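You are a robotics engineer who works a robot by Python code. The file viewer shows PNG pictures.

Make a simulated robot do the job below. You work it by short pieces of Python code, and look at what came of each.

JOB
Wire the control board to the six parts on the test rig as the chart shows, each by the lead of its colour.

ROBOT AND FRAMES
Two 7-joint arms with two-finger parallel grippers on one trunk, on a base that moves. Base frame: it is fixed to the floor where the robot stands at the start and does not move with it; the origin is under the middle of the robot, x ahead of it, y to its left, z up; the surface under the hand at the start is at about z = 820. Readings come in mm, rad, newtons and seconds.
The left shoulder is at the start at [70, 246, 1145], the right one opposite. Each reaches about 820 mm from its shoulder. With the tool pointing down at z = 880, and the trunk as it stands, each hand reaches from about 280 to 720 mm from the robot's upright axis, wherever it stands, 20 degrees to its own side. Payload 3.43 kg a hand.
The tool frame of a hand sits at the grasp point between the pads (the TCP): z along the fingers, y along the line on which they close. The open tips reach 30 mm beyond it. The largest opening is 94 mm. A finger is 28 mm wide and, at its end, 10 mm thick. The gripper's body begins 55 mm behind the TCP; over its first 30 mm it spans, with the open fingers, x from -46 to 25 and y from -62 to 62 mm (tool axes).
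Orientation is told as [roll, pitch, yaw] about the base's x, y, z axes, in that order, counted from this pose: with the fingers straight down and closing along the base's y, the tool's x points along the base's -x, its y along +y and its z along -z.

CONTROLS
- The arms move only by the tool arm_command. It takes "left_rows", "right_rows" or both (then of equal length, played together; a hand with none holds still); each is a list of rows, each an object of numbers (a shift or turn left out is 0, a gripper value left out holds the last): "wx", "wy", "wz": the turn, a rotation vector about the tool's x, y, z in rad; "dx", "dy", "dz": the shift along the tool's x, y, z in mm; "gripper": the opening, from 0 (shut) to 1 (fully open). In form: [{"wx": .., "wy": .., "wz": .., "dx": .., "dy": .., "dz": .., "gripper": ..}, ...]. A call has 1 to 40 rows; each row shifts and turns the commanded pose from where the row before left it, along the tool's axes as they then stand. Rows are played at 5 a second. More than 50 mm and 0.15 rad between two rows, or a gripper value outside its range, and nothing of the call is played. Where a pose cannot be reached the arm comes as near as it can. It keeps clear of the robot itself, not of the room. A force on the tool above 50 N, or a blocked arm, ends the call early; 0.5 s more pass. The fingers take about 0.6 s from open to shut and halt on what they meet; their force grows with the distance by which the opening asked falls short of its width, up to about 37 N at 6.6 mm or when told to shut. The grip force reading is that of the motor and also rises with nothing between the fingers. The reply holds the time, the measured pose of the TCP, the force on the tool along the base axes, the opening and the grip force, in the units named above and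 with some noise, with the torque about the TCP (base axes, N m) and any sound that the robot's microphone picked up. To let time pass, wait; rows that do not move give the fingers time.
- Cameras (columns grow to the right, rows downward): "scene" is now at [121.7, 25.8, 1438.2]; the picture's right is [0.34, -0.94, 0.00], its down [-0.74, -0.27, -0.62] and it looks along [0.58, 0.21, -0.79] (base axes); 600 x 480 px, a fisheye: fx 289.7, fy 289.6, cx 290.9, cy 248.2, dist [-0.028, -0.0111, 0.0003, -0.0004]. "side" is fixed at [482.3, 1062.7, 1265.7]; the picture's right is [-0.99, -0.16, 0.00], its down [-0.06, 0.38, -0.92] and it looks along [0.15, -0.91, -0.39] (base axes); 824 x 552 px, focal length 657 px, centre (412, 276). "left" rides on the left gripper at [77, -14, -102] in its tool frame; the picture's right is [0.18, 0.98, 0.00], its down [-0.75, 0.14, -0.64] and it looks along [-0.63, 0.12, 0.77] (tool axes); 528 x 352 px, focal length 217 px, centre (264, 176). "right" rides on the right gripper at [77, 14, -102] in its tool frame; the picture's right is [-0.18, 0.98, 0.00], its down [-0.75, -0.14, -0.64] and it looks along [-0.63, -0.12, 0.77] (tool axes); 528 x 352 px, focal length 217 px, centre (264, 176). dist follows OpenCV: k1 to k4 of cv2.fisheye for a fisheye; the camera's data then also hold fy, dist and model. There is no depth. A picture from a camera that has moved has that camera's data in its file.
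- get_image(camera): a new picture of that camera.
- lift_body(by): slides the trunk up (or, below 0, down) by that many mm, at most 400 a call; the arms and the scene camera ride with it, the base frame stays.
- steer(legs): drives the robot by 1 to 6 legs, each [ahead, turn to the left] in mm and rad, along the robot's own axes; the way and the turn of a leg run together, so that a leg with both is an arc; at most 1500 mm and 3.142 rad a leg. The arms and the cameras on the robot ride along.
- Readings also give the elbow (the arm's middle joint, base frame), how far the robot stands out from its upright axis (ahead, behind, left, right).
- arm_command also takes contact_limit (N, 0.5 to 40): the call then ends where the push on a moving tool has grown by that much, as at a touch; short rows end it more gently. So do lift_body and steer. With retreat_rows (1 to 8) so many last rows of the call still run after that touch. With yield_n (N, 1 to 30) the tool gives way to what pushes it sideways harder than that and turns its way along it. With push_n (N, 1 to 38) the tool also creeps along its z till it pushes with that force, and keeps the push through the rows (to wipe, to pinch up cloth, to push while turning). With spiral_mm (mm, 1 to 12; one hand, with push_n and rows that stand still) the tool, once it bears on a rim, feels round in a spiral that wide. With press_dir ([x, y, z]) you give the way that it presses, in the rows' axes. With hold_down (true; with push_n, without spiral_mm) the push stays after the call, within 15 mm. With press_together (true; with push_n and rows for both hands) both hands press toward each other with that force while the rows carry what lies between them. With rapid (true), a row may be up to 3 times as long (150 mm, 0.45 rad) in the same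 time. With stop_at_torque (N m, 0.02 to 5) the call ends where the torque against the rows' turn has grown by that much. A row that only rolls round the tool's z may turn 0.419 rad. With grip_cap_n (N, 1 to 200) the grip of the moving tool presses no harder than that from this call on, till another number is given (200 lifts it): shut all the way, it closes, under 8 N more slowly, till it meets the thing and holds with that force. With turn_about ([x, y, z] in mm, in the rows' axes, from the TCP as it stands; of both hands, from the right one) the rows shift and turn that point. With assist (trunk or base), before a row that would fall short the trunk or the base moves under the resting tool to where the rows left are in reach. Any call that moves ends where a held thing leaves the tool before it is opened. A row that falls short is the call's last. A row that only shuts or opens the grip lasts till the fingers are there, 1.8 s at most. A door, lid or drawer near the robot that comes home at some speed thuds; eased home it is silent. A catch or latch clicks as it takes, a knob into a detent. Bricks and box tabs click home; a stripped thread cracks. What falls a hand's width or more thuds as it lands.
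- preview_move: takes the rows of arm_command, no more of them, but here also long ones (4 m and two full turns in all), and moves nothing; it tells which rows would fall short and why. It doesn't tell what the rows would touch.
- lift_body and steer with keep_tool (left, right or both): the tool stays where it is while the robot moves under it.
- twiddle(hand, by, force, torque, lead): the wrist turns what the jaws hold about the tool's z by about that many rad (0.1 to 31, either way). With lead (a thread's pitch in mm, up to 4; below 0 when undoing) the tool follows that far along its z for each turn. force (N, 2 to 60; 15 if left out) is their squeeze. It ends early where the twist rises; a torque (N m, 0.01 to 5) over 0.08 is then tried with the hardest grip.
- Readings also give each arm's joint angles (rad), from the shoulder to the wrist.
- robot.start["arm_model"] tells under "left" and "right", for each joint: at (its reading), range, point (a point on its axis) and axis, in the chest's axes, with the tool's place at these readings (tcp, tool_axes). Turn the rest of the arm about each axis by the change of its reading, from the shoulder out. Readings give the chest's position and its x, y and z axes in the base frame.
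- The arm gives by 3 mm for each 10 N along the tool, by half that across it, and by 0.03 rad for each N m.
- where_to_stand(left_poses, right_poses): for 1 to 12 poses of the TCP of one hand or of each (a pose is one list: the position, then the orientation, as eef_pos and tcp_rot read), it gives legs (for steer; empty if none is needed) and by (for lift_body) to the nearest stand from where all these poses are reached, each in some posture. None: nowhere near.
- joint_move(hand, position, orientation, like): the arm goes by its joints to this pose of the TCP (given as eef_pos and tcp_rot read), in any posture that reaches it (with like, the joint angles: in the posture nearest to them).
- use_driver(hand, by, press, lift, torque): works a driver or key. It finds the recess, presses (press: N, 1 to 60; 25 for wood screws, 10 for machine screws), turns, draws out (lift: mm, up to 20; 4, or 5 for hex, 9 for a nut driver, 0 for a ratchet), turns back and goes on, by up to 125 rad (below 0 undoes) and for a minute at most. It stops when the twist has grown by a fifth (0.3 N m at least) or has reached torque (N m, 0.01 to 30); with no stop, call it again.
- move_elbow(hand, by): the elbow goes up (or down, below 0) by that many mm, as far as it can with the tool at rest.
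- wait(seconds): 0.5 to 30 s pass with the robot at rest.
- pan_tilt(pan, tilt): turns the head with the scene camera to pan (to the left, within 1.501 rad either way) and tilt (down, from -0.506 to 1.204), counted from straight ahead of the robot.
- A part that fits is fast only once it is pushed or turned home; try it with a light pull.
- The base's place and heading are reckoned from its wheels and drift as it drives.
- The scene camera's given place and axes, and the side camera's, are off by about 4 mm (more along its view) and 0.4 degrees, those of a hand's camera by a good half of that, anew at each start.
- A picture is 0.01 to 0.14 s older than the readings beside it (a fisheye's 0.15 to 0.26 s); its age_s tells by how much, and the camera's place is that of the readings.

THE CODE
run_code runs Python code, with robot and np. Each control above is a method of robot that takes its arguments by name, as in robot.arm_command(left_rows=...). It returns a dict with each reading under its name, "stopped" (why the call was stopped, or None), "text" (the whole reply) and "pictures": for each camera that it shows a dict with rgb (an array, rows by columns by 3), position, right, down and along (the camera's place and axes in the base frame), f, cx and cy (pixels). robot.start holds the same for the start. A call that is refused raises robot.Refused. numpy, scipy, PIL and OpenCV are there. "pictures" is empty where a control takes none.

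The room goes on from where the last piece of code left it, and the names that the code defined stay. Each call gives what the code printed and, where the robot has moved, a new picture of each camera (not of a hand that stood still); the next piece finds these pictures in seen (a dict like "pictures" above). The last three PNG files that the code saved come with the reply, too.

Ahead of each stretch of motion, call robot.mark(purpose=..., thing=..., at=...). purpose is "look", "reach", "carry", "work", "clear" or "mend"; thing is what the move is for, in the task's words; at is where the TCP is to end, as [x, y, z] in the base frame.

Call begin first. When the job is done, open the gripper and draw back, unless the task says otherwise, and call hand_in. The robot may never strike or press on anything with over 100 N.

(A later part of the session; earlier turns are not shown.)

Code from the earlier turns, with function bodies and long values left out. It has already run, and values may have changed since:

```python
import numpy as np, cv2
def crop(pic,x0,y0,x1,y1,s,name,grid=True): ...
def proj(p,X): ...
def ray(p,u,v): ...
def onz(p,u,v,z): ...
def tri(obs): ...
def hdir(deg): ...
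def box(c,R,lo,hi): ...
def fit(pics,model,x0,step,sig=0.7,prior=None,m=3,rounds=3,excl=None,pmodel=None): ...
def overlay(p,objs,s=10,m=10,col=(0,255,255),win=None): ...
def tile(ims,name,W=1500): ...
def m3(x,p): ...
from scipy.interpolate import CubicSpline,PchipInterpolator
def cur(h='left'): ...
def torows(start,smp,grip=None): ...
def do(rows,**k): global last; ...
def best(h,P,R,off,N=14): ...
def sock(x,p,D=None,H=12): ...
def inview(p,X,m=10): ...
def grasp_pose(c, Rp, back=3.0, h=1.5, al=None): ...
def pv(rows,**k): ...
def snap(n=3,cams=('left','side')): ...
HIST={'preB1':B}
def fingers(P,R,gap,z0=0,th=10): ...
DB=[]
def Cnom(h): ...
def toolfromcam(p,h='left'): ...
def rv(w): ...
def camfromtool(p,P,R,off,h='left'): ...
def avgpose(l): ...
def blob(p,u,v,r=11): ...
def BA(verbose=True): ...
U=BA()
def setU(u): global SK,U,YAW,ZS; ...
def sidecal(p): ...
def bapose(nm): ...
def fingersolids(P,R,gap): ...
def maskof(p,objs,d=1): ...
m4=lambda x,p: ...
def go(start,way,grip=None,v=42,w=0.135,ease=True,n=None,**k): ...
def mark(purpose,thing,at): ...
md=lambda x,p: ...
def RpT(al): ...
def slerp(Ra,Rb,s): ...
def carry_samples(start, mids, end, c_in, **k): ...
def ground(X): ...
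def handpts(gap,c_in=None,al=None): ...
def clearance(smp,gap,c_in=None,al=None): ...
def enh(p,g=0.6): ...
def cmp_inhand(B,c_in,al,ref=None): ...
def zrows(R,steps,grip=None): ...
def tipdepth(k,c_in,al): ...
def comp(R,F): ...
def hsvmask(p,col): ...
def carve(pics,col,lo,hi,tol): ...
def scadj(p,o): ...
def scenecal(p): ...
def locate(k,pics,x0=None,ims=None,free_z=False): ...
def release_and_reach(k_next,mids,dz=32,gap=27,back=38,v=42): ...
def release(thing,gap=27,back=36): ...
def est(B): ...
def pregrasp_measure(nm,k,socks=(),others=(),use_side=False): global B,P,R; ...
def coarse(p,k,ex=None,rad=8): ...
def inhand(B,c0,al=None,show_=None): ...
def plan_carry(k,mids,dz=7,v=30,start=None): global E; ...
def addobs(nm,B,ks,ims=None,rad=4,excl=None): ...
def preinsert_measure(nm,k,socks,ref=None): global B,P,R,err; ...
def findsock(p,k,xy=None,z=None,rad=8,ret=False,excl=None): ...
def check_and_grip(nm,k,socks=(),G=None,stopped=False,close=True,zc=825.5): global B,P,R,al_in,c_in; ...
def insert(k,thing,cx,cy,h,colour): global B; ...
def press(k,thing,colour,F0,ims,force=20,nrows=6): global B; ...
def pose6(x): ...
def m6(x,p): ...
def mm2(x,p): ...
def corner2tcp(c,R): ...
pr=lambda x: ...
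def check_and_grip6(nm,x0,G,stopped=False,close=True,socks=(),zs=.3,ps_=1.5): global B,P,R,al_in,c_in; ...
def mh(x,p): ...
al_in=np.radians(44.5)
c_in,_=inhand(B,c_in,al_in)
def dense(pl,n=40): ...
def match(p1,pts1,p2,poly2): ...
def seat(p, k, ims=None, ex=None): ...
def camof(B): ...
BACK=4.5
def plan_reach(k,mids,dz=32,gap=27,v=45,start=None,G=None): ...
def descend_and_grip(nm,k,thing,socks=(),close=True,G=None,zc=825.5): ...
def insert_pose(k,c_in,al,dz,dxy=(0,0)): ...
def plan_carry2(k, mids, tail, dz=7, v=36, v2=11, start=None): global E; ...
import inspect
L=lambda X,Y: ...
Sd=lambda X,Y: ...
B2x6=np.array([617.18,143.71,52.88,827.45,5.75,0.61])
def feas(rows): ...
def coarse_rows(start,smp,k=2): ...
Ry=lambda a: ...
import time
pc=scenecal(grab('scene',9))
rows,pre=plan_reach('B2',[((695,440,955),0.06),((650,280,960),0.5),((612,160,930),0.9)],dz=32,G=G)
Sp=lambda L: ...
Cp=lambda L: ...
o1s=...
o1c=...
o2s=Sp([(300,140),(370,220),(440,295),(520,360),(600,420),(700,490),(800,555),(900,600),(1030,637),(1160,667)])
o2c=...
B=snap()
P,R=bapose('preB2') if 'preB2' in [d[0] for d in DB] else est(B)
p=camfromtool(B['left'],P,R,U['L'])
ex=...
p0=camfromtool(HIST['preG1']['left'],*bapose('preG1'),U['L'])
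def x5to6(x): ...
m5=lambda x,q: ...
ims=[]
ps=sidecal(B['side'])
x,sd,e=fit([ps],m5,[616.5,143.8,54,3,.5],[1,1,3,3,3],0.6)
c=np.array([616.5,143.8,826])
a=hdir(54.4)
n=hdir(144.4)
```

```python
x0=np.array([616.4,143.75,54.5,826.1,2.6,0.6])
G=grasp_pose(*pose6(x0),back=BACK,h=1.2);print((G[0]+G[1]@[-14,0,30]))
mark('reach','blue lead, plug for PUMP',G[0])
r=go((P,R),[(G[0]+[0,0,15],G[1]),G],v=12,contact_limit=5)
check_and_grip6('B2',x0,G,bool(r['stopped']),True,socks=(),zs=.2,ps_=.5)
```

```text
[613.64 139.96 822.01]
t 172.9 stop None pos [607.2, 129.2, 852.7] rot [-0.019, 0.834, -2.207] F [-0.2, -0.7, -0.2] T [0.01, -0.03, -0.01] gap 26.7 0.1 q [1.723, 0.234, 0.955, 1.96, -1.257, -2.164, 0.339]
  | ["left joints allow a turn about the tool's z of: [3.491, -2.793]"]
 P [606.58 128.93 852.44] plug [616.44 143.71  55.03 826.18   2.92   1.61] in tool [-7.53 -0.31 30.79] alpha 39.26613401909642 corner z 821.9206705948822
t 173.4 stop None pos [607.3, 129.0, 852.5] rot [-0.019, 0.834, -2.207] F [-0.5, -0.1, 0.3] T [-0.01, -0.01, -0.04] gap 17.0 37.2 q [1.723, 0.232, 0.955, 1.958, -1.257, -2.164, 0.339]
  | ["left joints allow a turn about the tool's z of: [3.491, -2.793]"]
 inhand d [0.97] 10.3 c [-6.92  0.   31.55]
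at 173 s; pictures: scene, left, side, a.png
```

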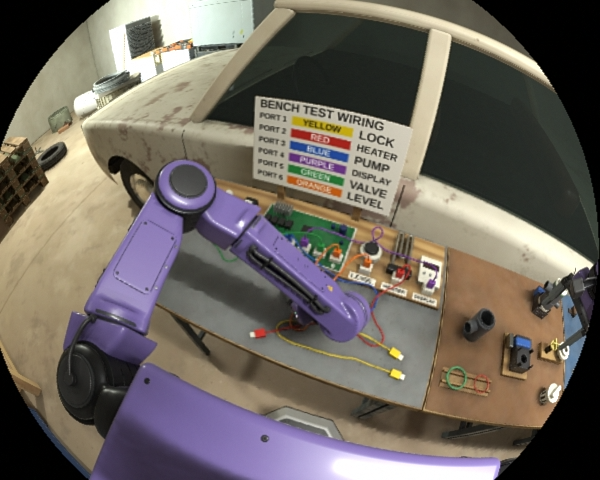

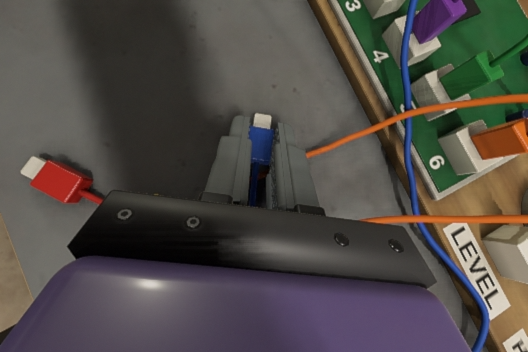

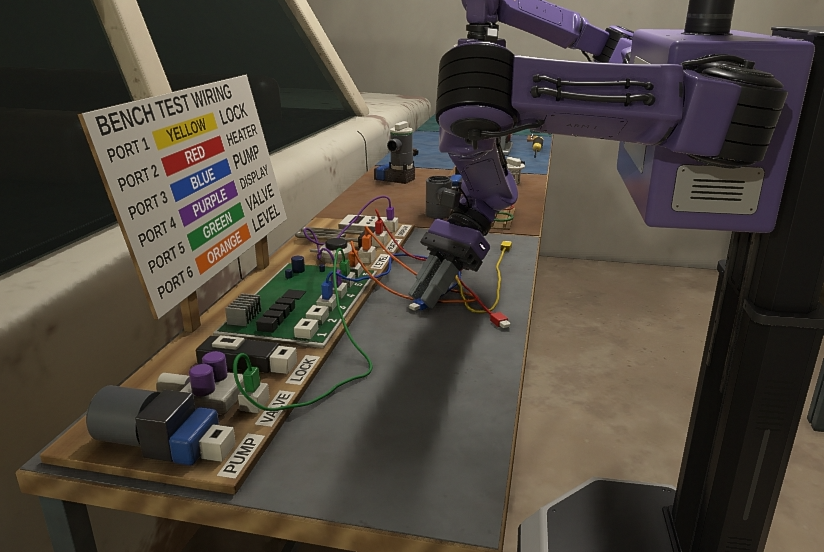

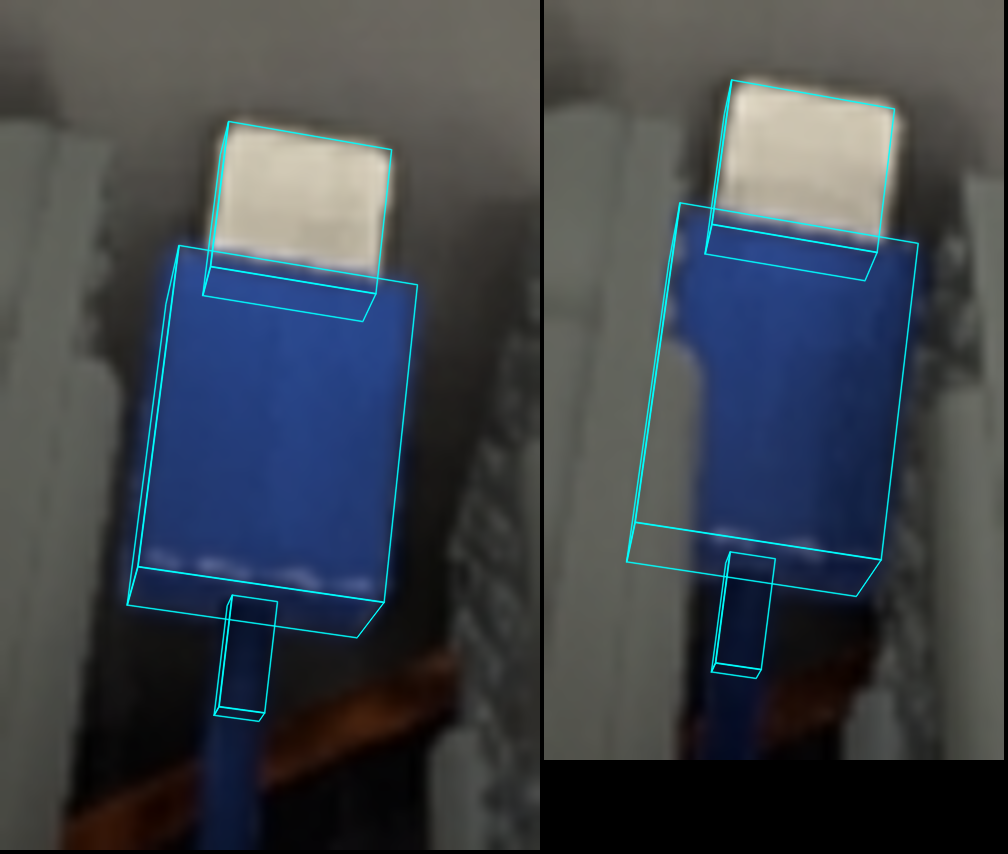

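```python
P,R=cur();E=insert_pose('PUMP',c_in,al_in,8);c=P+R@c_in
Rt=slerp(R,E[1],0.08);T=(np.array([682,160,1140.])-Rt@c_in,Rt)
smp=carry_samples((P,R),[(c+[1,1,16],0.0),((650,138,905),0.1),((674,135,1030),0.5)],T,c_in,v=36)
clearance(smp,17,c_in,al_in);rows=torows((P,R),smp)
smp2=carry_samples(T,[((680,300,1270),0.1),((660,500,1150),0.35),((660,600,980),0.7),((740,565,910),1.0)],E,c_in,v=48,w=.148)
ok,t=feas(rows+torows(T,smp2));print(len(rows),t)
if ok:
    mark('carry','blue lead, drawn out from under the other leads on its way to PUMP',T[0]);r=do(rows)
    B=snap(3,('left','side','scene'));crop(enh(B['side']),300,40,540,360,4,'a.png');crop(enh(B['scene']),230,200,430,390,6,'b.png')
```

```text
fing [10, 36, 66, 99, 134, 168, 203, 238, 272, 298, 310]
  body [42, 69, 99, 133, 168, 202, 238, 272, 307, 333, 345]
  cam [147, 174, 204, 237, 272, 306, 341, 376, 410, 436, 447]
  plug [7, 33, 63, 97, 131, 165, 200, 235, 269, 295, 306]
11 every row is in reach
t 176.1 stop None pos [670.9, 148.8, 1167.7] rot [0.141, 0.75, -1.959] F [-0.3, 0.3, -1.0] T [0.02, 0.02, 0.01] gap 17.0 37.2 q [2.32, 0.429, 1.234, 1.787, -0.628, -2.416, 0.037]
  | ["left joints allow a turn about the tool's z of: [3.316, -3.665]"]
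at 176 s; pictures: scene, left, side, a.png, b.png
```

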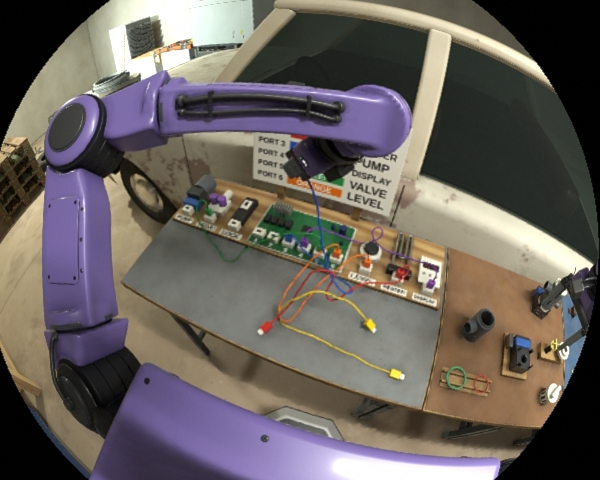

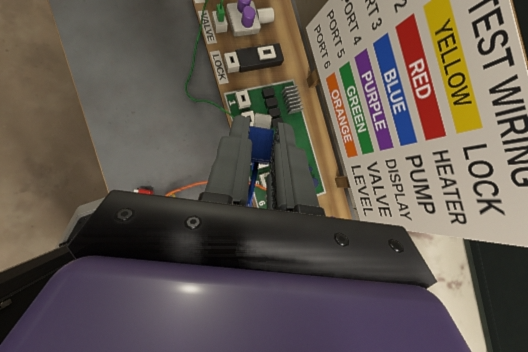

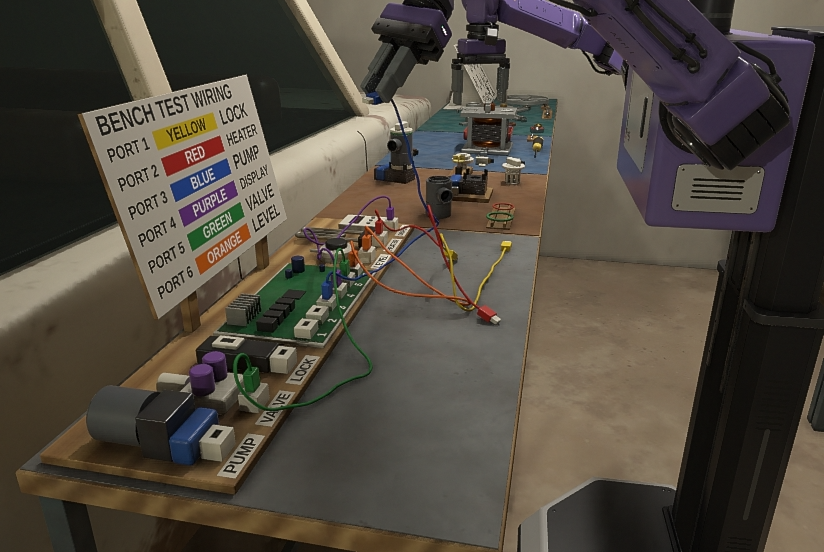

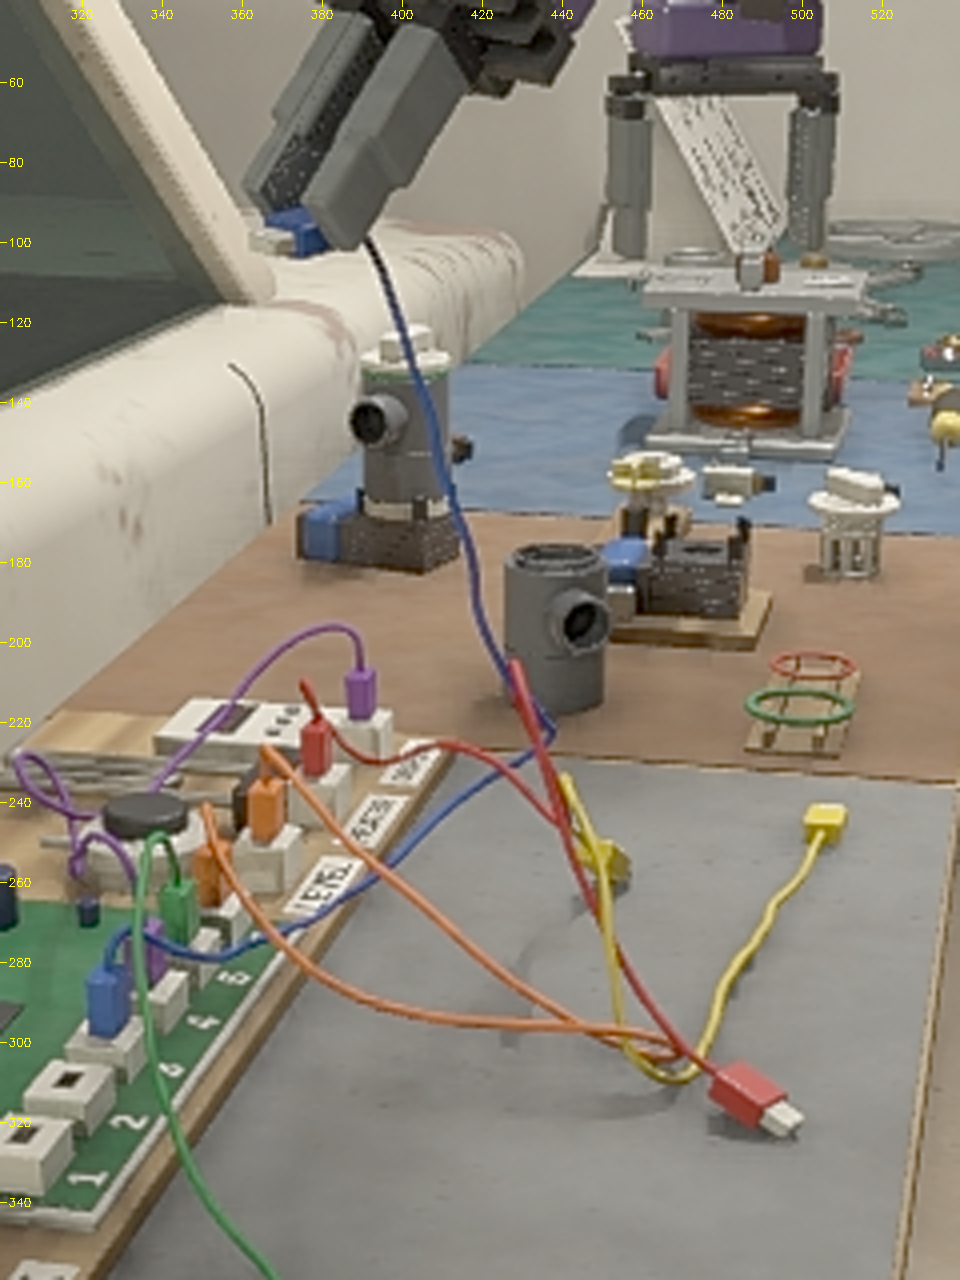

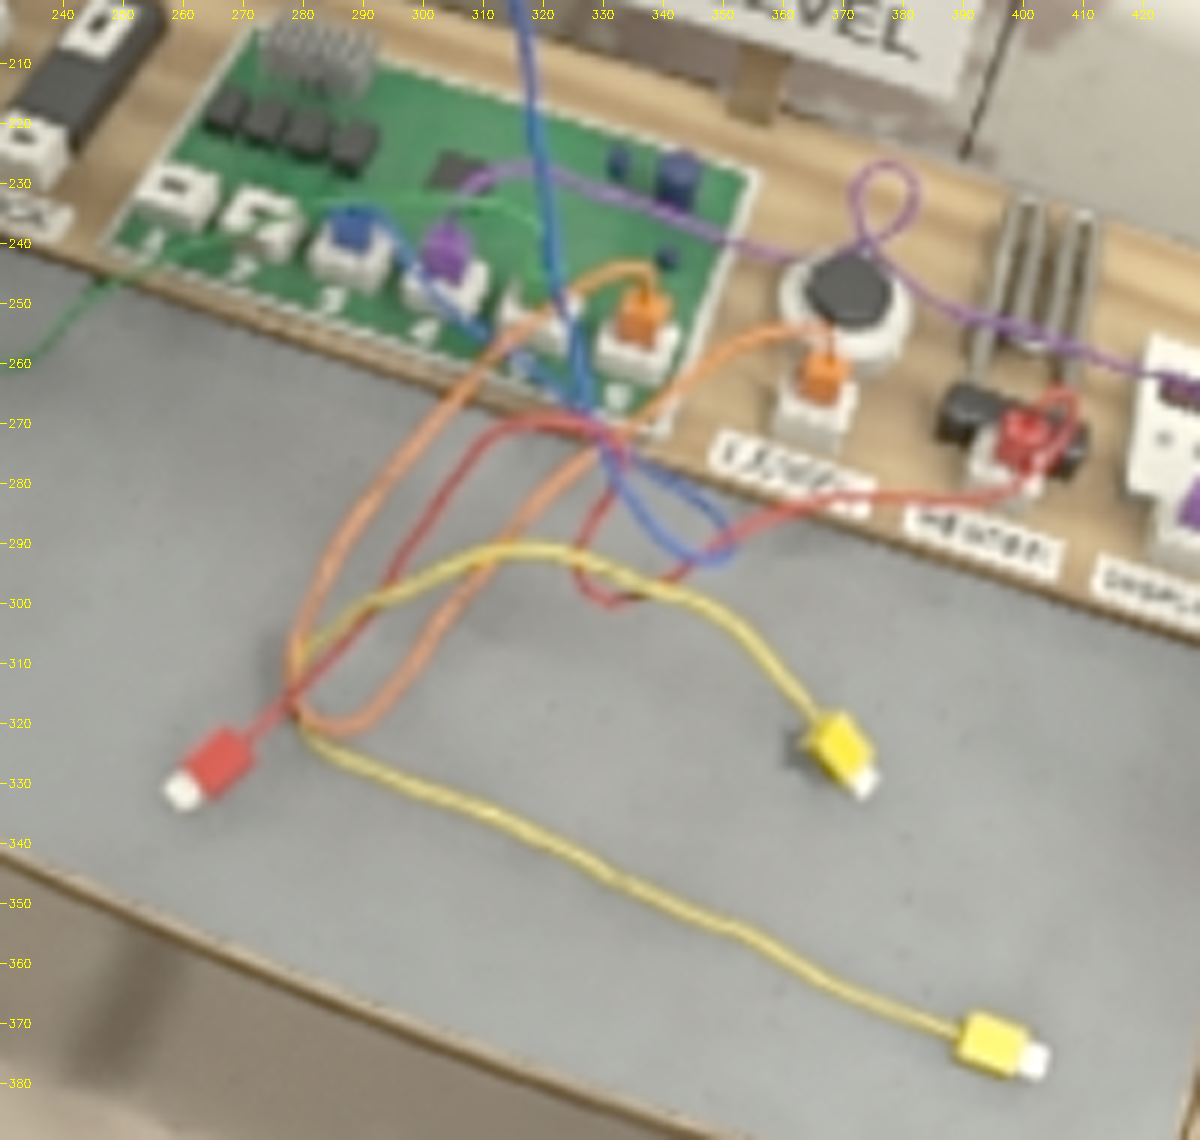

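```python
B=snap(9,('side','scene'));HIST['lift1']=B
crop(enh(B['side']),395,185,475,275,13,'a.png');crop(enh(B['scene']),285,250,385,320,13,'b.png');crop(enh(B['side']),425,265,515,335,12,'c.png')
```

```text
at 176 s; pictures: a.png, b.png, c.png
```

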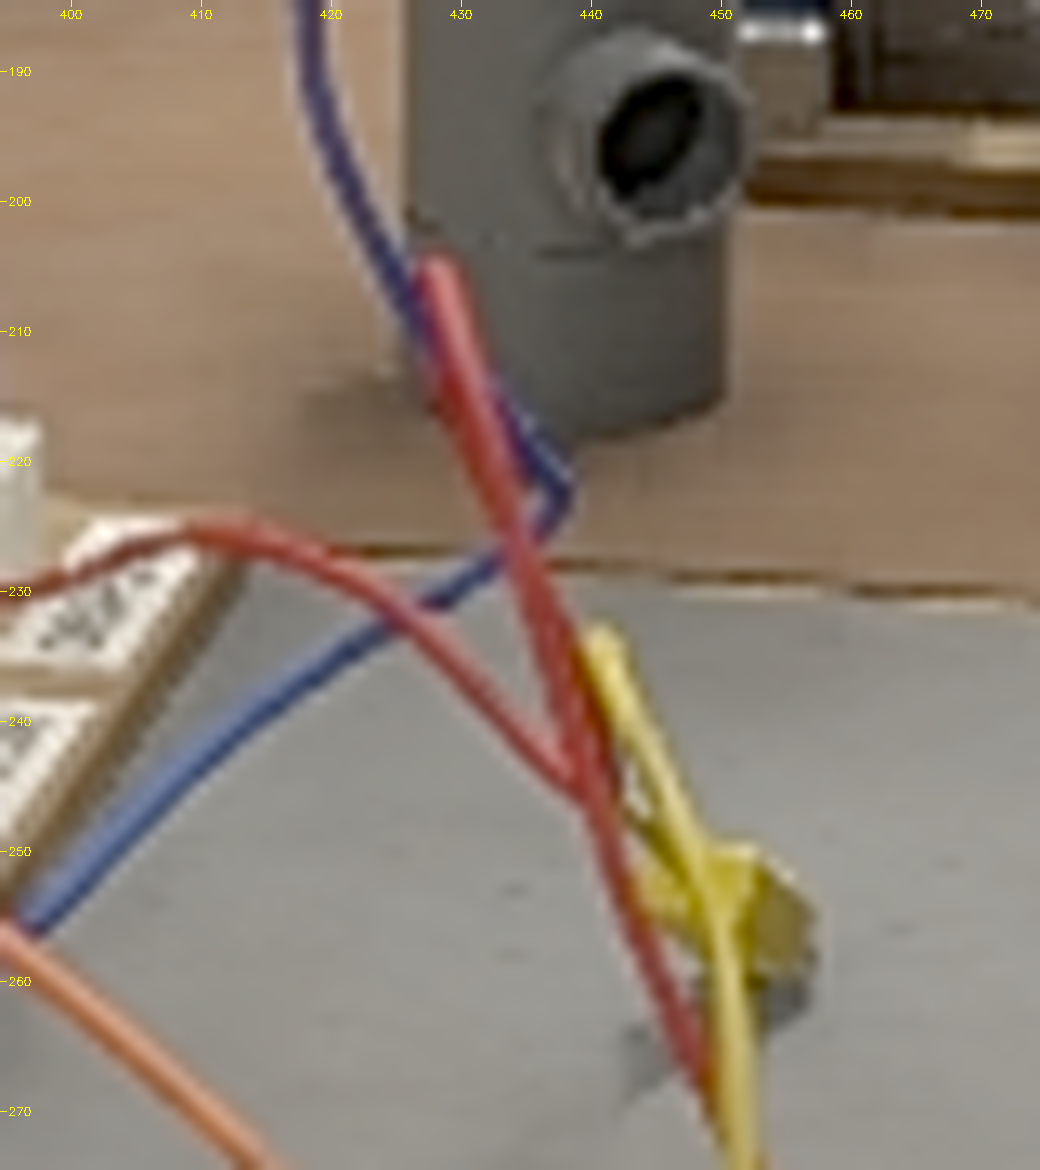

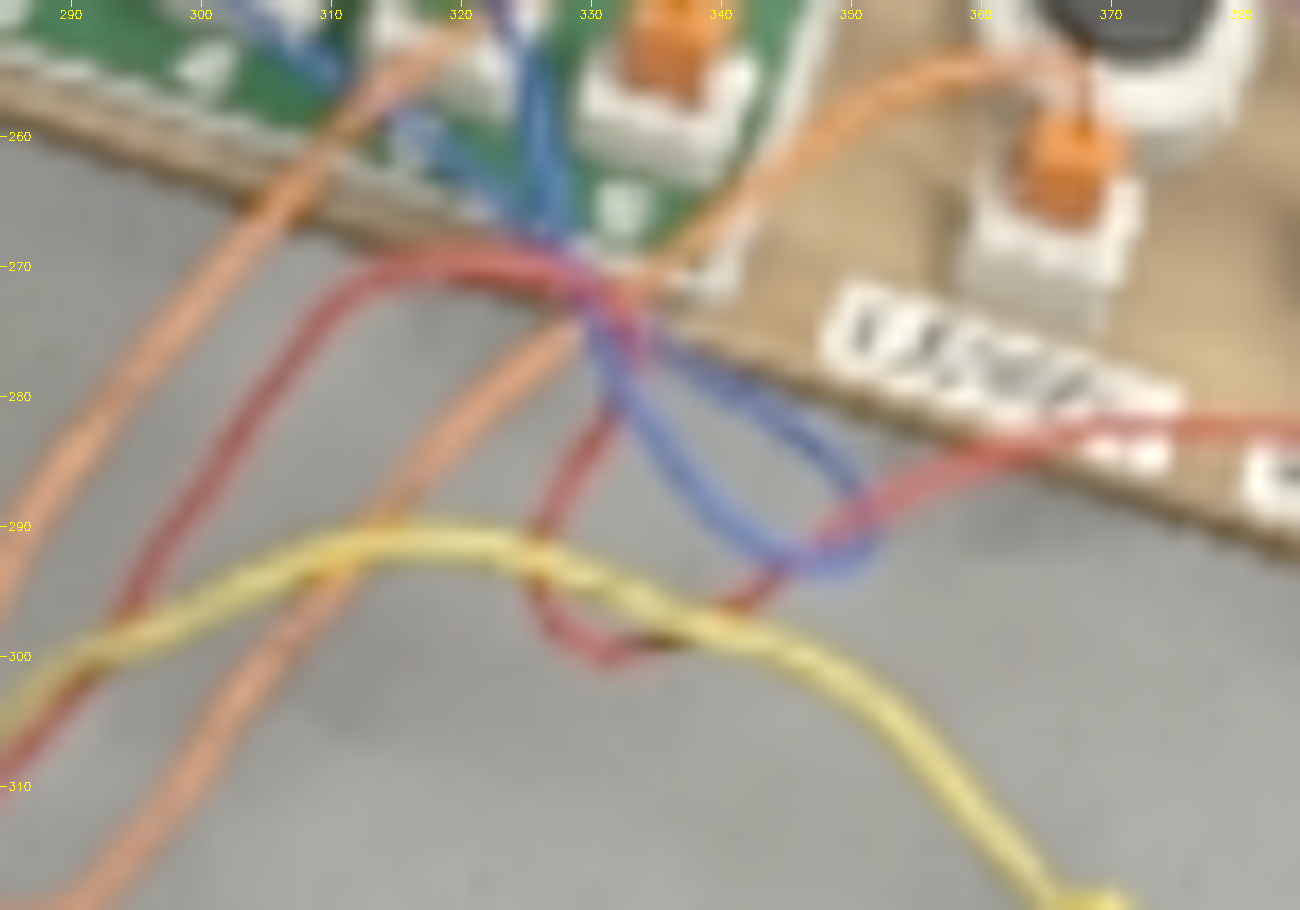

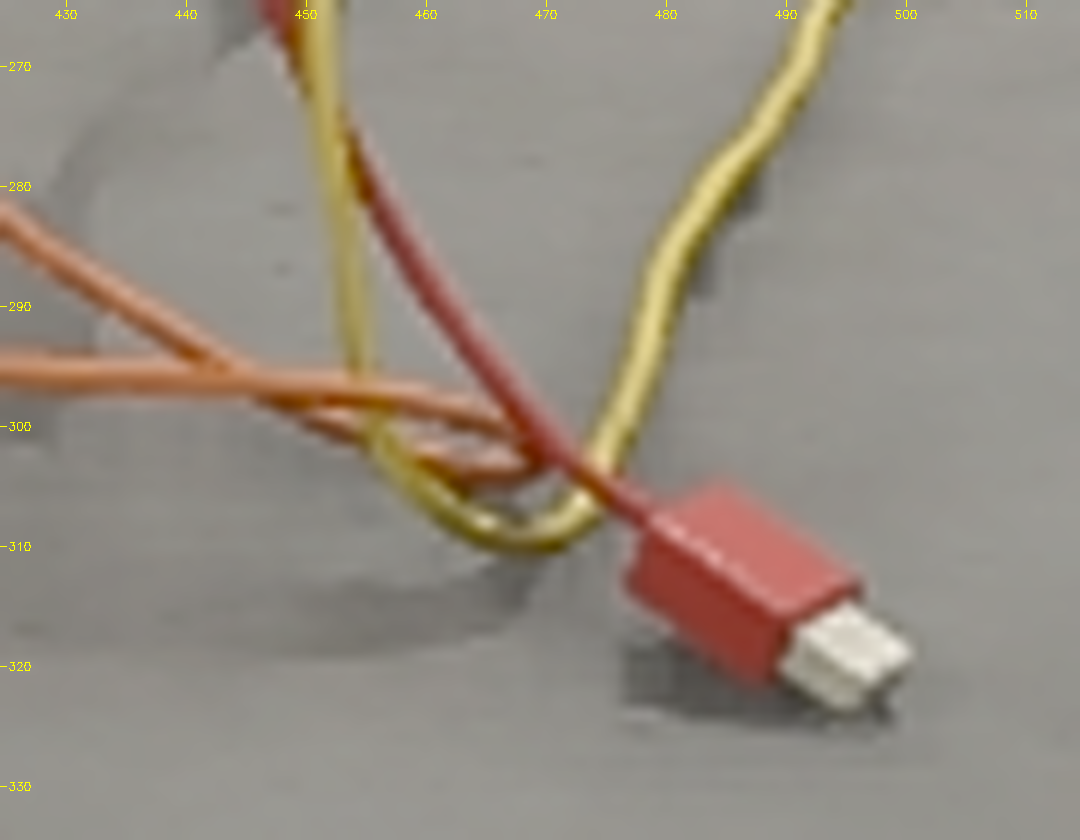

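```python
ps=sidecal(B['side']);pc=scenecal(B['scene'])
# pixel polylines read from the zooms (side: 4x crop at 300,40; scene: 6x crop at 230,200)
S4=lambda L:[(300+X/4,40+Y/4) for X,Y in L];C6=lambda L:[(230+X/6,200+Y/6) for X,Y in L]
S13=lambda L:[(395+X/13,185+Y/13) for X,Y in L];C13=lambda L:[(285+X/13,250+Y/13) for X,Y in L];S12=lambda L:[(425+X/12,265+Y/12) for X,Y in L]
def pairtri(a,b):
    X,r=tri([(ps,*a),(pc,*b)]);return X,np.abs(np.array(r)).sum()
def dtw(pa,pb,n=90):
    def rs(p):
        p=np.array(p,float);s=np.r_[0,np.cumsum(np.linalg.norm(np.diff(p,axis=0),axis=1))];u=np.linspace(0,s[-1],n);return np.c_[np.interp(u,s,p[:,0]),np.interp(u,s,p[:,1])]
    A,Bq=rs(pa),rs(pb);ra=np.array([ray(ps,*a) for a in A]);rb=np.array([ray(pc,*b) for b in Bq]);ra/=np.linalg.norm(ra,axis=1)[:,None];rb/=np.linalg.norm(rb,axis=1)[:,None]
    w=ps['position']-pc['position'];N=np.cross(ra[:,None],rb[None]);D=np.abs(N@w)/np.linalg.norm(N,axis=2)
    C=np.full((n,n),1e18);C[0,0]=D[0,0];bp={}
    for i in range(n):
        for j in range(n):
            if i==j==0:continue
            o=[(C[i-1,j-1] if i and j else 1e18,(i-1,j-1)),((C[i-1,j]+.6) if i else 1e18,(i-1,j)),((C[i,j-1]+.6) if j else 1e18,(i,j-1))];m=min(o);C[i,j]=m[0]+D[i,j];bp[i,j]=m[1]
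    k=(n-1,n-1);path=[k]
    while k!=(0,0):k=bp[k];path.append(k)
    path=path[::-1];X=np.array([tri([(ps,*A[i]),(pc,*Bq[j])])[0] for i,j in path]);return X,np.array([D[k] for k in path])
def resamp(X,st=12,sm=2):
    from scipy.ndimage import gaussian_filter1d as g
    Y=g(X,sm,axis=0,mode='nearest');Y[0]=X[0];Y[-1]=X[-1];s=np.r_[0,np.cumsum(np.linalg.norm(np.diff(Y,axis=0),axis=1))];u=np.linspace(0,s[-1],int(round(s[-1]/st))+1);return np.c_[[np.interp(u,s,Y[:,k]) for k in range(3)]].T,s[-1]
bs=S4([(108,968),(113,942),(133,929),(170,946),(220,957),(280,935),(340,900)])+S13([(30,925),(200,770),(330,665),(440,600),(520,545),(562,495),(545,455),(490,390),(410,295),(355,200),(318,100),(308,0)])+S4([(468,560),(445,470),(420,390),(395,310),(372,243)])
bc=C6([(352,222),(358,212),(385,228),(410,270),(450,310),(500,350),(550,388)])+C13([(560,285),(660,345),(760,410),(845,480),(872,525),(850,562),(790,562),(730,520),(660,445),(610,370),(572,280),(545,150),(528,30)])+C6([(546,220),(538,130),(525,40),(510,-30),(490,-90),(472,-125)])
rs_=S4([(315,718),(311,698),(303,682),(318,705),(345,745),(378,763),(410,755)])+S13([(195,530),(260,538),(350,575),(440,645),(520,735),(580,795),(607,795),(600,745),(560,640),(490,480),(440,370),(428,290),(437,265),(465,350),(510,520),(560,700),(620,880),(700,1090)])+S12([(355,150),(420,280),(490,390),(550,455),(640,515)])
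rc=C6([(1025,428),(1040,405),(1062,392),(1073,410),(1050,450),(1015,488),(960,500),(890,497)])+C13([(1000,452),(900,490),(820,535),(740,600),(670,645),(610,660),(555,635),(535,585),(555,505),(600,430),(635,365),(625,320),(570,280),(470,258),(380,272),(320,320),(250,420),(180,530),(120,630),(40,730)])+C6([(295,690),(248,738)])
ys=S4([(596,845),(580,812),(566,778)])+S13([(600,635),(640,715),(700,850),(728,960),(738,1100)])+S12([(335,150),(355,330),(375,435),(430,495),(510,540),(570,525),(605,470),(640,380),(665,270),(715,180),(780,110),(825,10)])+S4([(810,865),(824,835)])
yc=C6([(820,718),(775,660),(735,615),(690,595),(630,578),(570,556),(520,548),(460,562),(400,595),(350,612),(305,650),(292,690),(305,735),(360,765),(450,800),(560,845),(660,895),(760,935),(860,990),(955,1028)])
os_=S4([(212,845),(208,820),(205,805),(218,850),(245,910),(290,965),(350,1000),(420,1017),(500,1023)])+S12([(0,370),(200,375),(370,392),(480,420),(535,450),(510,475),(450,470),(370,440),(280,400),(200,355),(100,290),(0,215)])+S4([(450,935),(390,880),(330,815),(285,765),(267,747),(266,762),(266,782)])
oc=C6([(645,297),(648,275),(625,266),(575,290),(510,340),(440,410),(375,490),(325,565),(298,630),(294,690),(310,718),(345,727),(380,705),(420,640),(470,580),(520,520),(575,465),(630,430),(680,385),(730,345),(790,328),(822,332),(823,355)])
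CB={}
for nm,a,b in [('blue',bs,bc),('red',rs_,rc),('yellow',ys,yc),('orange',os_,oc)]:
    X,d=dtw(a,b);Y,L=resamp(X);CB[nm]=Y;print(nm,round(L),'miss',d.mean().round(1),d.max().round(1));print(np.round(Y[::2]).astype(int).tolist())
```

```text
blue 540 miss 1.4 9.2
[[751, 199, 876], [742, 180, 882], [734, 161, 870], [728, 140, 860], [721, 118, 854], [710, 96, 852], [698, 76, 854], [688, 54, 856], [678, 33, 860], [663, 18, 871], [645, 11, 886], [628, 17, 901], [615, 25, 919], [614, 40, 937], [620, 57, 953], [628, 68, 973], [633, 76, 995], [637, 83, 1017], [641, 91, 1040], [646, 96, 1063], [652, 102, 1085], [657, 109, 1107], [663, 119, 1129]]
red 524 miss 1.5 5.6
[[737, -94, 882], [738, -107, 885], [723, -98, 870], [708, -80, 869], [696, -60, 875], [684, -41, 883], [670, -24, 893], [655, -7, 901], [639, 10, 902], [622, 25, 896], [606, 42, 891], [603, 56, 908], [612, 57, 930], [620, 56, 952], [619, 75, 966], [611, 95, 960], [603, 105, 940], [595, 113, 919], [586, 120, 898], [575, 128, 878], [562, 138, 861], [548, 149, 846], [530, 159, 834]]
yellow 713 miss 2.6 12.0
[[600, -42, 848], [603, -30, 868], [606, -12, 884], [607, 9, 896], [604, 31, 904], [601, 54, 912], [596, 77, 918], [587, 98, 913], [577, 116, 900], [572, 132, 882], [568, 144, 862], [562, 150, 840], [550, 141, 822], [548, 121, 810], [550, 99, 799], [552, 77, 789], [554, 55, 778], [555, 34, 768], [556, 12, 757], [556, -10, 746], [557, -31, 736], [558, -53, 725], [558, -75, 715], [554, -98, 709], [547, -115, 720], [540, -112, 743], [532, -123, 759], [523, -138, 773], [514, -133, 795], [505, -127, 817]]
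orange 536 miss 1.7 7.3
[[747, 71, 880], [742, 84, 896], [732, 102, 885], [719, 116, 870], [703, 128, 858], [684, 139, 850], [662, 146, 845], [639, 152, 844], [615, 155, 845], [591, 156, 846], [568, 152, 844], [552, 140, 833], [564, 123, 824], [586, 115, 829], [606, 108, 838], [626, 99, 847], [646, 90, 857], [664, 78, 868], [681, 64, 877], [698, 51, 887], [714, 37, 896], [729, 19, 900], [739, 0, 892]]
at 176 s; pictures: none, as the robot has not moved
```

```python
from scipy.spatial import cKDTree
from scipy.interpolate import CubicSpline
import copy
def curve(pts,n):
    p=np.array(pts,float);s=np.r_[0,np.cumsum(np.linalg.norm(np.diff(p,axis=0),axis=1))];f=PchipInterpolator(s,p)
    q=f(np.linspace(0,s[-1],2000));t=np.r_[0,np.cumsum(np.linalg.norm(np.diff(q,axis=0),axis=1))];u=np.linspace(0,t[-1],n+1)
    return np.c_[[np.interp(u,t,q[:,k]) for k in range(3)]].T,t[-1]
class Sim:
    # mm, g, s.  ends: ('fix',dir) clamped, ('plug',dir) loose plug; dir points from the cable into the plug
    def __init__(s,cabs,mu=.6,mut=.6,Lg=85.,kink=.8,n=57,mp=5.):
        X=[];m=[];rad=[];seg=[];l0=[];tri_=[];kb=[];c0=[];s.idx={};s.end={};s.mu=mu;s.mut=mut;w=.015;EI=w*9810*Lg**3;fixed=[];s.L={}
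        for nm,(pts,ea,eb,ks) in cabs.items():
            p,L=curve(pts,n);s.L[nm]=L;l=L/n;o=len(X);da,db=np.array(ea[1],float),np.array(eb[1],float);da/=np.linalg.norm(da);db/=np.linalg.norm(db)
            q=np.vstack([p[0]+da*28,p[0]+da*17,p[0]+da*6,p[1:-1],p[-1]+db*6,p[-1]+db*17,p[-1]+db*28]);N=len(q);X+=list(q);mm=np.full(N,w*l);mm[:3]=mm[-3:]=mp/3;m+=list(mm);rr=np.full(N,1.7);rr[:3]=rr[-3:]=5.5;rad+=list(rr)
            s.idx[nm]=np.arange(o,o+N);s.end[nm,0]=[o+2,o+1,o];s.end[nm,1]=[o+N-3,o+N-2,o+N-1]
            if ea[0]=='fix':fixed+=s.end[nm,0]
            if eb[0]=='fix':fixed+=s.end[nm,1]
            for i in range(N-1):seg.append((o+i,o+i+1));l0.append(np.linalg.norm(q[i+1]-q[i]))
            for i in range(1,N-1):
                tri_.append(o+i);kb.append(EI/l*(8 if i in(1,N-2) else 1));sa=(i-2)*l
                c0.append(kink*np.pi*l*np.exp(-.5*((sa-ks*L)/22)**2)/(22*2.507))
        s.X=np.array(X);s.V=np.zeros_like(s.X);s.m=np.array(m);s.w=1/s.m;s.w[fixed]=0;s.rad=np.array(rad);s.seg=np.array(seg);s.l0=np.array(l0);s.t=np.array(tri_);s.kb=np.array(kb);s.c0=np.array(c0)
        s.sr=np.minimum(s.rad[s.seg[:,0]],s.rad[s.seg[:,1]]);s.par=[np.where(s.seg[:,0]%2==k)[0] for k in(0,1)];s.T=0
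    def floor(s,X):
        l=(X[:,0]-741)*.9986-(X[:,1]+9)*.0523;return 820+12*np.clip((l+40)/8,0,1)+8*np.clip((l+26)/6,0,1)*((X[:,1]>45)&(X[:,1]<318))
    def step(s,n,hand=None,dt=2.5e-4):
        X,V,w,seg=s.X,s.V,s.w,s.seg;N=len(X);t=s.t
        for it in range(n):
            if it%20==0:
                mid=.5*(X[seg[:,0]]+X[seg[:,1]]);pr=cKDTree(mid).query_pairs(19,output_type='ndarray');pr=pr[np.abs(seg[pr[:,0],0]-seg[pr[:,1],0])>3]
                a0,a1,b0,b1=seg[pr[:,0],0],seg[pr[:,0],1],seg[pr[:,1],0],seg[pr[:,1],1];rr=s.sr[pr[:,0]]+s.sr[pr[:,1]];fl=s.floor(X)+s.rad
            e0=X[t]-X[t-1];e1=X[t+1]-X[t];n0=np.sqrt((e0*e0).sum(1))[:,None];n1=np.sqrt((e1*e1).sum(1))[:,None];u0=e0/n0;u1=e1/n1;c=u1-u0;cn=np.sqrt((c*c).sum(1)+1e-4)
            M=c*(s.kb*(1-s.c0/np.maximum(cn,.1)))[:,None];f1=(M-u1*(M*u1).sum(1)[:,None])/n1;f0=(M-u0*(M*u0).sum(1)[:,None])/n0
            F=np.zeros_like(X);F[t+1]-=f1;F[t]+=f1+f0;F[t-1]-=f0
            dv=V[t-1]-2*V[t]+V[t+1];V[t]+=.02*dv*(w[t]>0)[:,None]*(s.m[t]<1)[:,None]
            V+=F*(w*dt)[:,None];V[:,2]-=9810*dt*(w>0);V*=1-6*dt;X0=X.copy();X+=V*dt
            if hand is not None:
                ids,f=hand;X[ids]=f((it+1)/n)
            for k in s.par+s.par:
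                i,j=seg[k,0],seg[k,1];d=X[j]-X[i];L=np.sqrt((d*d).sum(1));lam=((L-s.l0[k])/L/(w[i]+w[j]+1e-9))[:,None]*d;X[i]+=w[i,None]*lam;X[j]-=w[j,None]*lam
            if len(pr):
                p,d1,q,d2=X[a0],X[a1]-X[a0],X[b0],X[b1]-X[b0];r=p-q;A=(d1*d1).sum(1);E_=(d2*d2).sum(1);Bv=(d1*d2).sum(1);C=(d1*r).sum(1);Fv=(d2*r).sum(1)
                u=np.clip((Bv*Fv-C*E_)/(A*E_-Bv*Bv+1e-6),0,1);v=np.clip((Bv*u+Fv)/E_,0,1);u=np.clip((Bv*v-C)/A,0,1);d=r+d1*u[:,None]-d2*v[:,None];L=np.sqrt((d*d).sum(1))+1e-9;h=np.where(L<rr)[0]
                if len(h):
                    nn=d[h]/L[h,None];pen=np.minimum(rr[h]-L[h],.08);ii=np.c_[a0[h],a1[h],b0[h],b1[h]];g=np.c_[1-u[h],u[h],v[h]-1,-v[h]];rel=((X[ii]-X0[ii])*g[:,:,None]).sum(1);tn=rel-nn*(rel*nn).sum(1)[:,None];tl=np.sqrt((tn*tn).sum(1))+1e-12
                    cor=(nn*pen[:,None]-tn*np.minimum(1,s.mu*pen/tl)[:,None])*(.6/((w[ii]*g*g).sum(1)+1e-9))[:,None];np.add.at(X,ii.ravel(),((w[ii]*g)[:,:,None]*cor[:,None]).reshape(-1,3))
            pen=np.clip(fl-X[:,2],0,.1)*(w>0);X[:,2]+=pen;dx=X[:,:2]-X0[:,:2];tl=np.sqrt((dx*dx).sum(1))+1e-12;X[:,:2]-=dx*np.minimum(1,s.mut*pen/tl)[:,None]
            V[:]=(X-X0)/dt
    def grab(s,key):s.w[s.end[key]]=0;s.V[s.end[key]]=0
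    def move(s,key,way,speed=220):
        # way: (plug centre, tip direction)
        ids=s.end[key];s.grab(key)
        for c1,a1 in way:
            a0=s.X[ids[2]]-s.X[ids[0]];a0/=np.linalg.norm(a0);c0=s.X[ids[0]]+a0*5.6;c1=np.array(c1,float);a1=a0 if a1 is None else np.array(a1,float)
            def f(u):
                a=a0*(1-u)+a1*u;a/=np.linalg.norm(a);return c0*(1-u)+c1*u+np.outer([-5.6,5.4,16.4],a)
            s.step(int(max(np.linalg.norm(c1-c0)/speed,.15)/2.5e-4),(ids,f))
    def draw(s,p,win,sc,bg=True):
        x0,y0,x1,y1=win;im=cv2.resize(p['rgb'][y0:y1,x0:x1],None,fx=sc,fy=sc,interpolation=cv2.INTER_CUBIC);im=(im*(.55 if bg else .15)+20).astype(np.uint8)
        col={'blue':(60,120,255),'red':(255,40,40),'yellow':(255,240,40),'orange':(255,140,30),'green':(40,220,70)};it=[]
        for nm,ix in s.idx.items():
            q=s.X[ix];uv=(proj(p,q)-[x0,y0])*sc;d=np.linalg.norm(q-p['position'],axis=1)
            for i in range(len(q)-1):
                for a in(0,.5):it.append((d[i]*(.75-a)+d[i+1]*(.25+a),uv[i]*(1-a)+uv[i+1]*a,uv[i]*(.5-a)+uv[i+1]*(.5+a),col[nm],9 if i<2 or i>len(q)-4 else 3))
        for d,a,b,c,t in sorted(it,key=lambda t:-t[0]):cv2.line(im,tuple(a.astype(int)),tuple(b.astype(int)),c,t,cv2.LINE_AA)
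        return im
DN=(0,0,-1)
FLAT={'blue':([(752,203,877),(749,201,890),(741,195,890),(735.6,175,877),(729.6,164,868),(722,138,855),(722,122,849),(717,105,844),(705,78,837),(700,40,834),(704,0,834),(706,-30,834),(685,-55,830),(660,-57,828),(638,-50,827),(608,-30,824),(582,-12,825),(574,5,826),(570,30,823),(575,52,821.7),(581,75,826),(595,105,826),(610,134.5,826)],('fix',DN),('plug',hdir(54.5)),.5),
'red':([(736,-96,877),(738,-103,893),(735,-118,888),(722,-112,868),(700,-80,848),(682,-58,838),(660,-49,828),(638,-51,822),(612,-68,822),(585,-92,822),(567,-92,822),(553,-72,822),(562,-45,822),(573,-20,821.7),(577,5,821.7),(579,28,824),(575,52,826),(560,80,827),(538,115,830),(520,140,828),(502,168,825.5)],('fix',DN),('plug',hdir(122)),.47),
'yellow':([(551,-118,825.5),(563,-90,826),(573,-50,826),(575,-20,828),(581,10,830),(583,30,830),(578,52,830),(568,75,827),(560,100,823),(550,122,821.7),(535,143,822),(516,140,822),(505,110,822),(503,50,822),(506,-10,822),(510,-45,822),(503,-100,823),(499,-128,825.5)],('plug',hdir(-115)),('plug',hdir(-100)),.5),
'orange':([(745.3,71.7,877),(745,75,892),(741,85,895),(736,92,885),(725,101,872),(709,110,859),(696,112.5,848),(681,114,837),(665,116,829),(646,118,824),(631,120,822),(599,122,822),(573,122,824),(550,120,826),(537,108,825),(536,92,823),(553,79,822),(573,75,821.7),(598,71,825),(617,68,832),(636,66,843),(656,62,854),(672,55,863),(689,47,872),(704,39,883),(719,29,894),(733,12,900),(740,-4,893),(741,-9,877)],('fix',DN),('fix',DN),.5)}
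t0=time.time();S0=Sim(FLAT);print(S0.L);S0.step(2000);print(time.time()-t0)
pf=scenecal(HIST['lift1']['scene'])
tile([S0.draw(pf,(230,200,430,390),4),S0.draw(ps,(300,160,540,360),4)],'a.png',1900)
```

```text
{'blue': np.float64(578.476895029605), 'red': np.float64(562.4448227904326), 'yellow': np.float64(569.6110728633065), 'orange': np.float64(562.8203896019907)}
2.063992738723755
at 176 s; pictures: a.png
```

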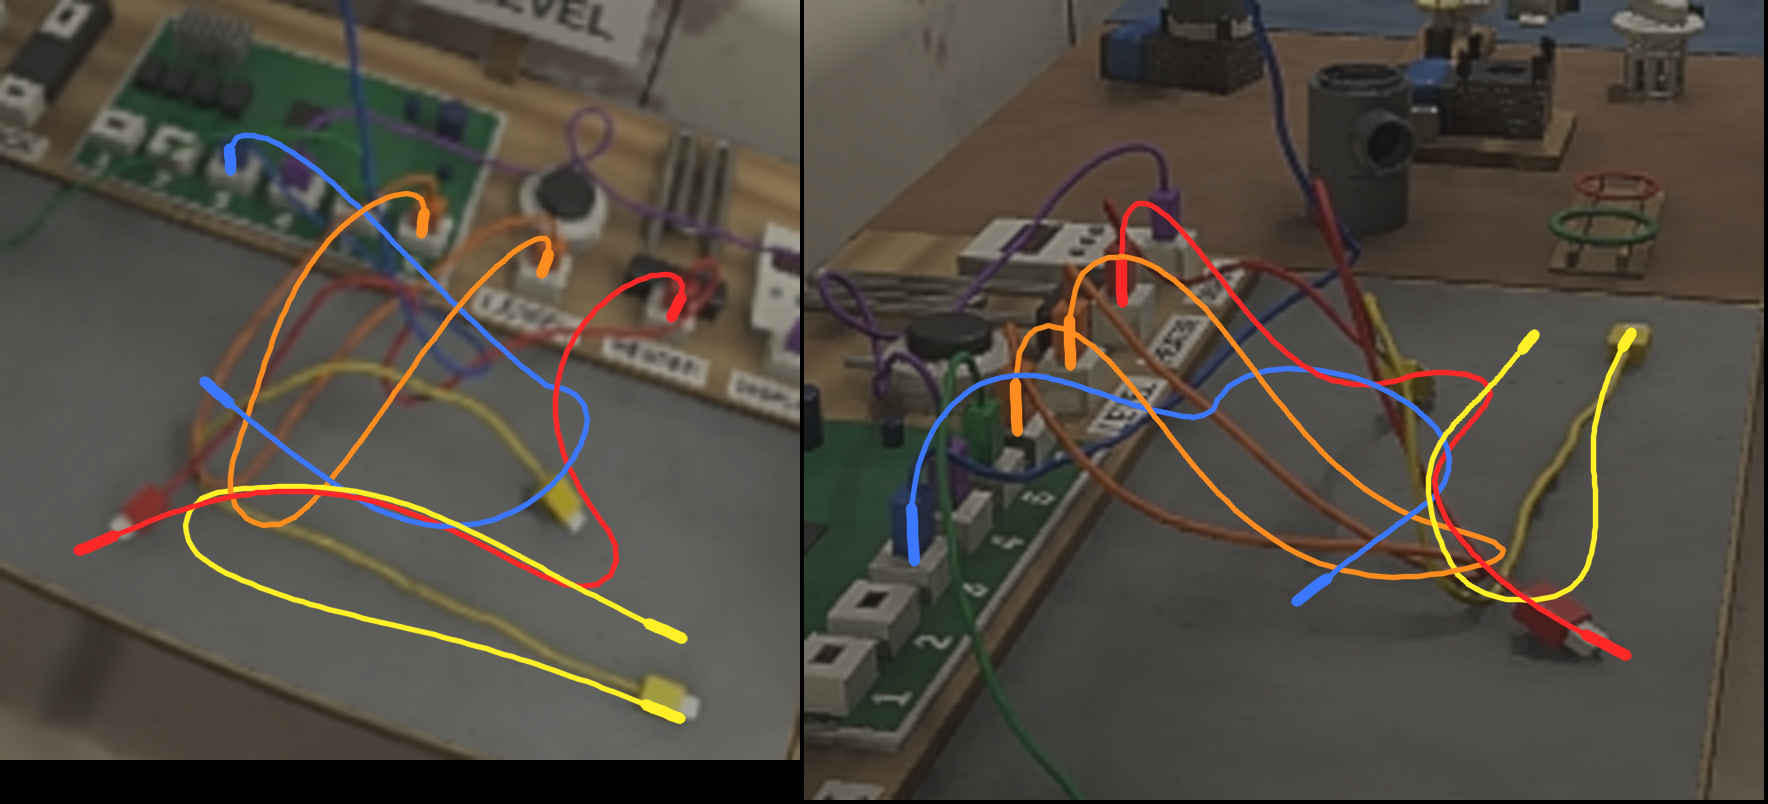

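```python
import textwrap
src=inspect.getsource(Sim.step)
src=textwrap.dedent(src).replace("M=c*(s.kb*(1-s.c0/np.maximum(cn,.1)))[:,None];",
 "tm=u0+u1;tm/=np.sqrt((tm*tm).sum(1))[:,None];s.cr-=tm*(s.cr*tm).sum(1)[:,None];el=c-s.cr;en=np.sqrt((el*el).sum(1))+1e-9;el*=np.minimum(1,s.ky/en)[:,None];s.cr=np.where(s.pl,c-el,0);M=el*s.kb[:,None];")
exec(src);Sim.step=step
def mk(cabs,ky=.25,keep=.7,**k):
    s=Sim(cabs,**k);t=s.t;u=lambda a:a/np.linalg.norm(a,axis=1)[:,None];c=u(s.X[t+1]-s.X[t])-u(s.X[t]-s.X[t-1])
    s.pl=(s.rad[t]<2)[:,None];s.ky=np.where(s.pl[:,0],ky,9);s.cr=c*keep*s.pl;return s
def view(s):return [s.draw(pf,(200,200,430,390),2),s.draw(ps,(300,160,540,350),2)]
LIFT=[((617,145,842),None),((650,138,905),None),((674,135,1030),None),((682,160,1140),hdir(68)*.99+[0,0,-.1])]
ims=[];SS={};t0=time.time()
for mu,Lg in [(.4,80),(.9,80),(.6,110)]:
    s=mk(FLAT,mu=mu,mut=.7,Lg=Lg);s.step(600);s.move(('blue',1),LIFT,200);s.step(1000);SS[mu,Lg]=s;ims+=view(s);print(time.time()-t0)
tile(ims,'a.png',1900)
```

```text
8.411173343658447
16.62879204750061
24.66237187385559
at 176 s; pictures: a.png
```

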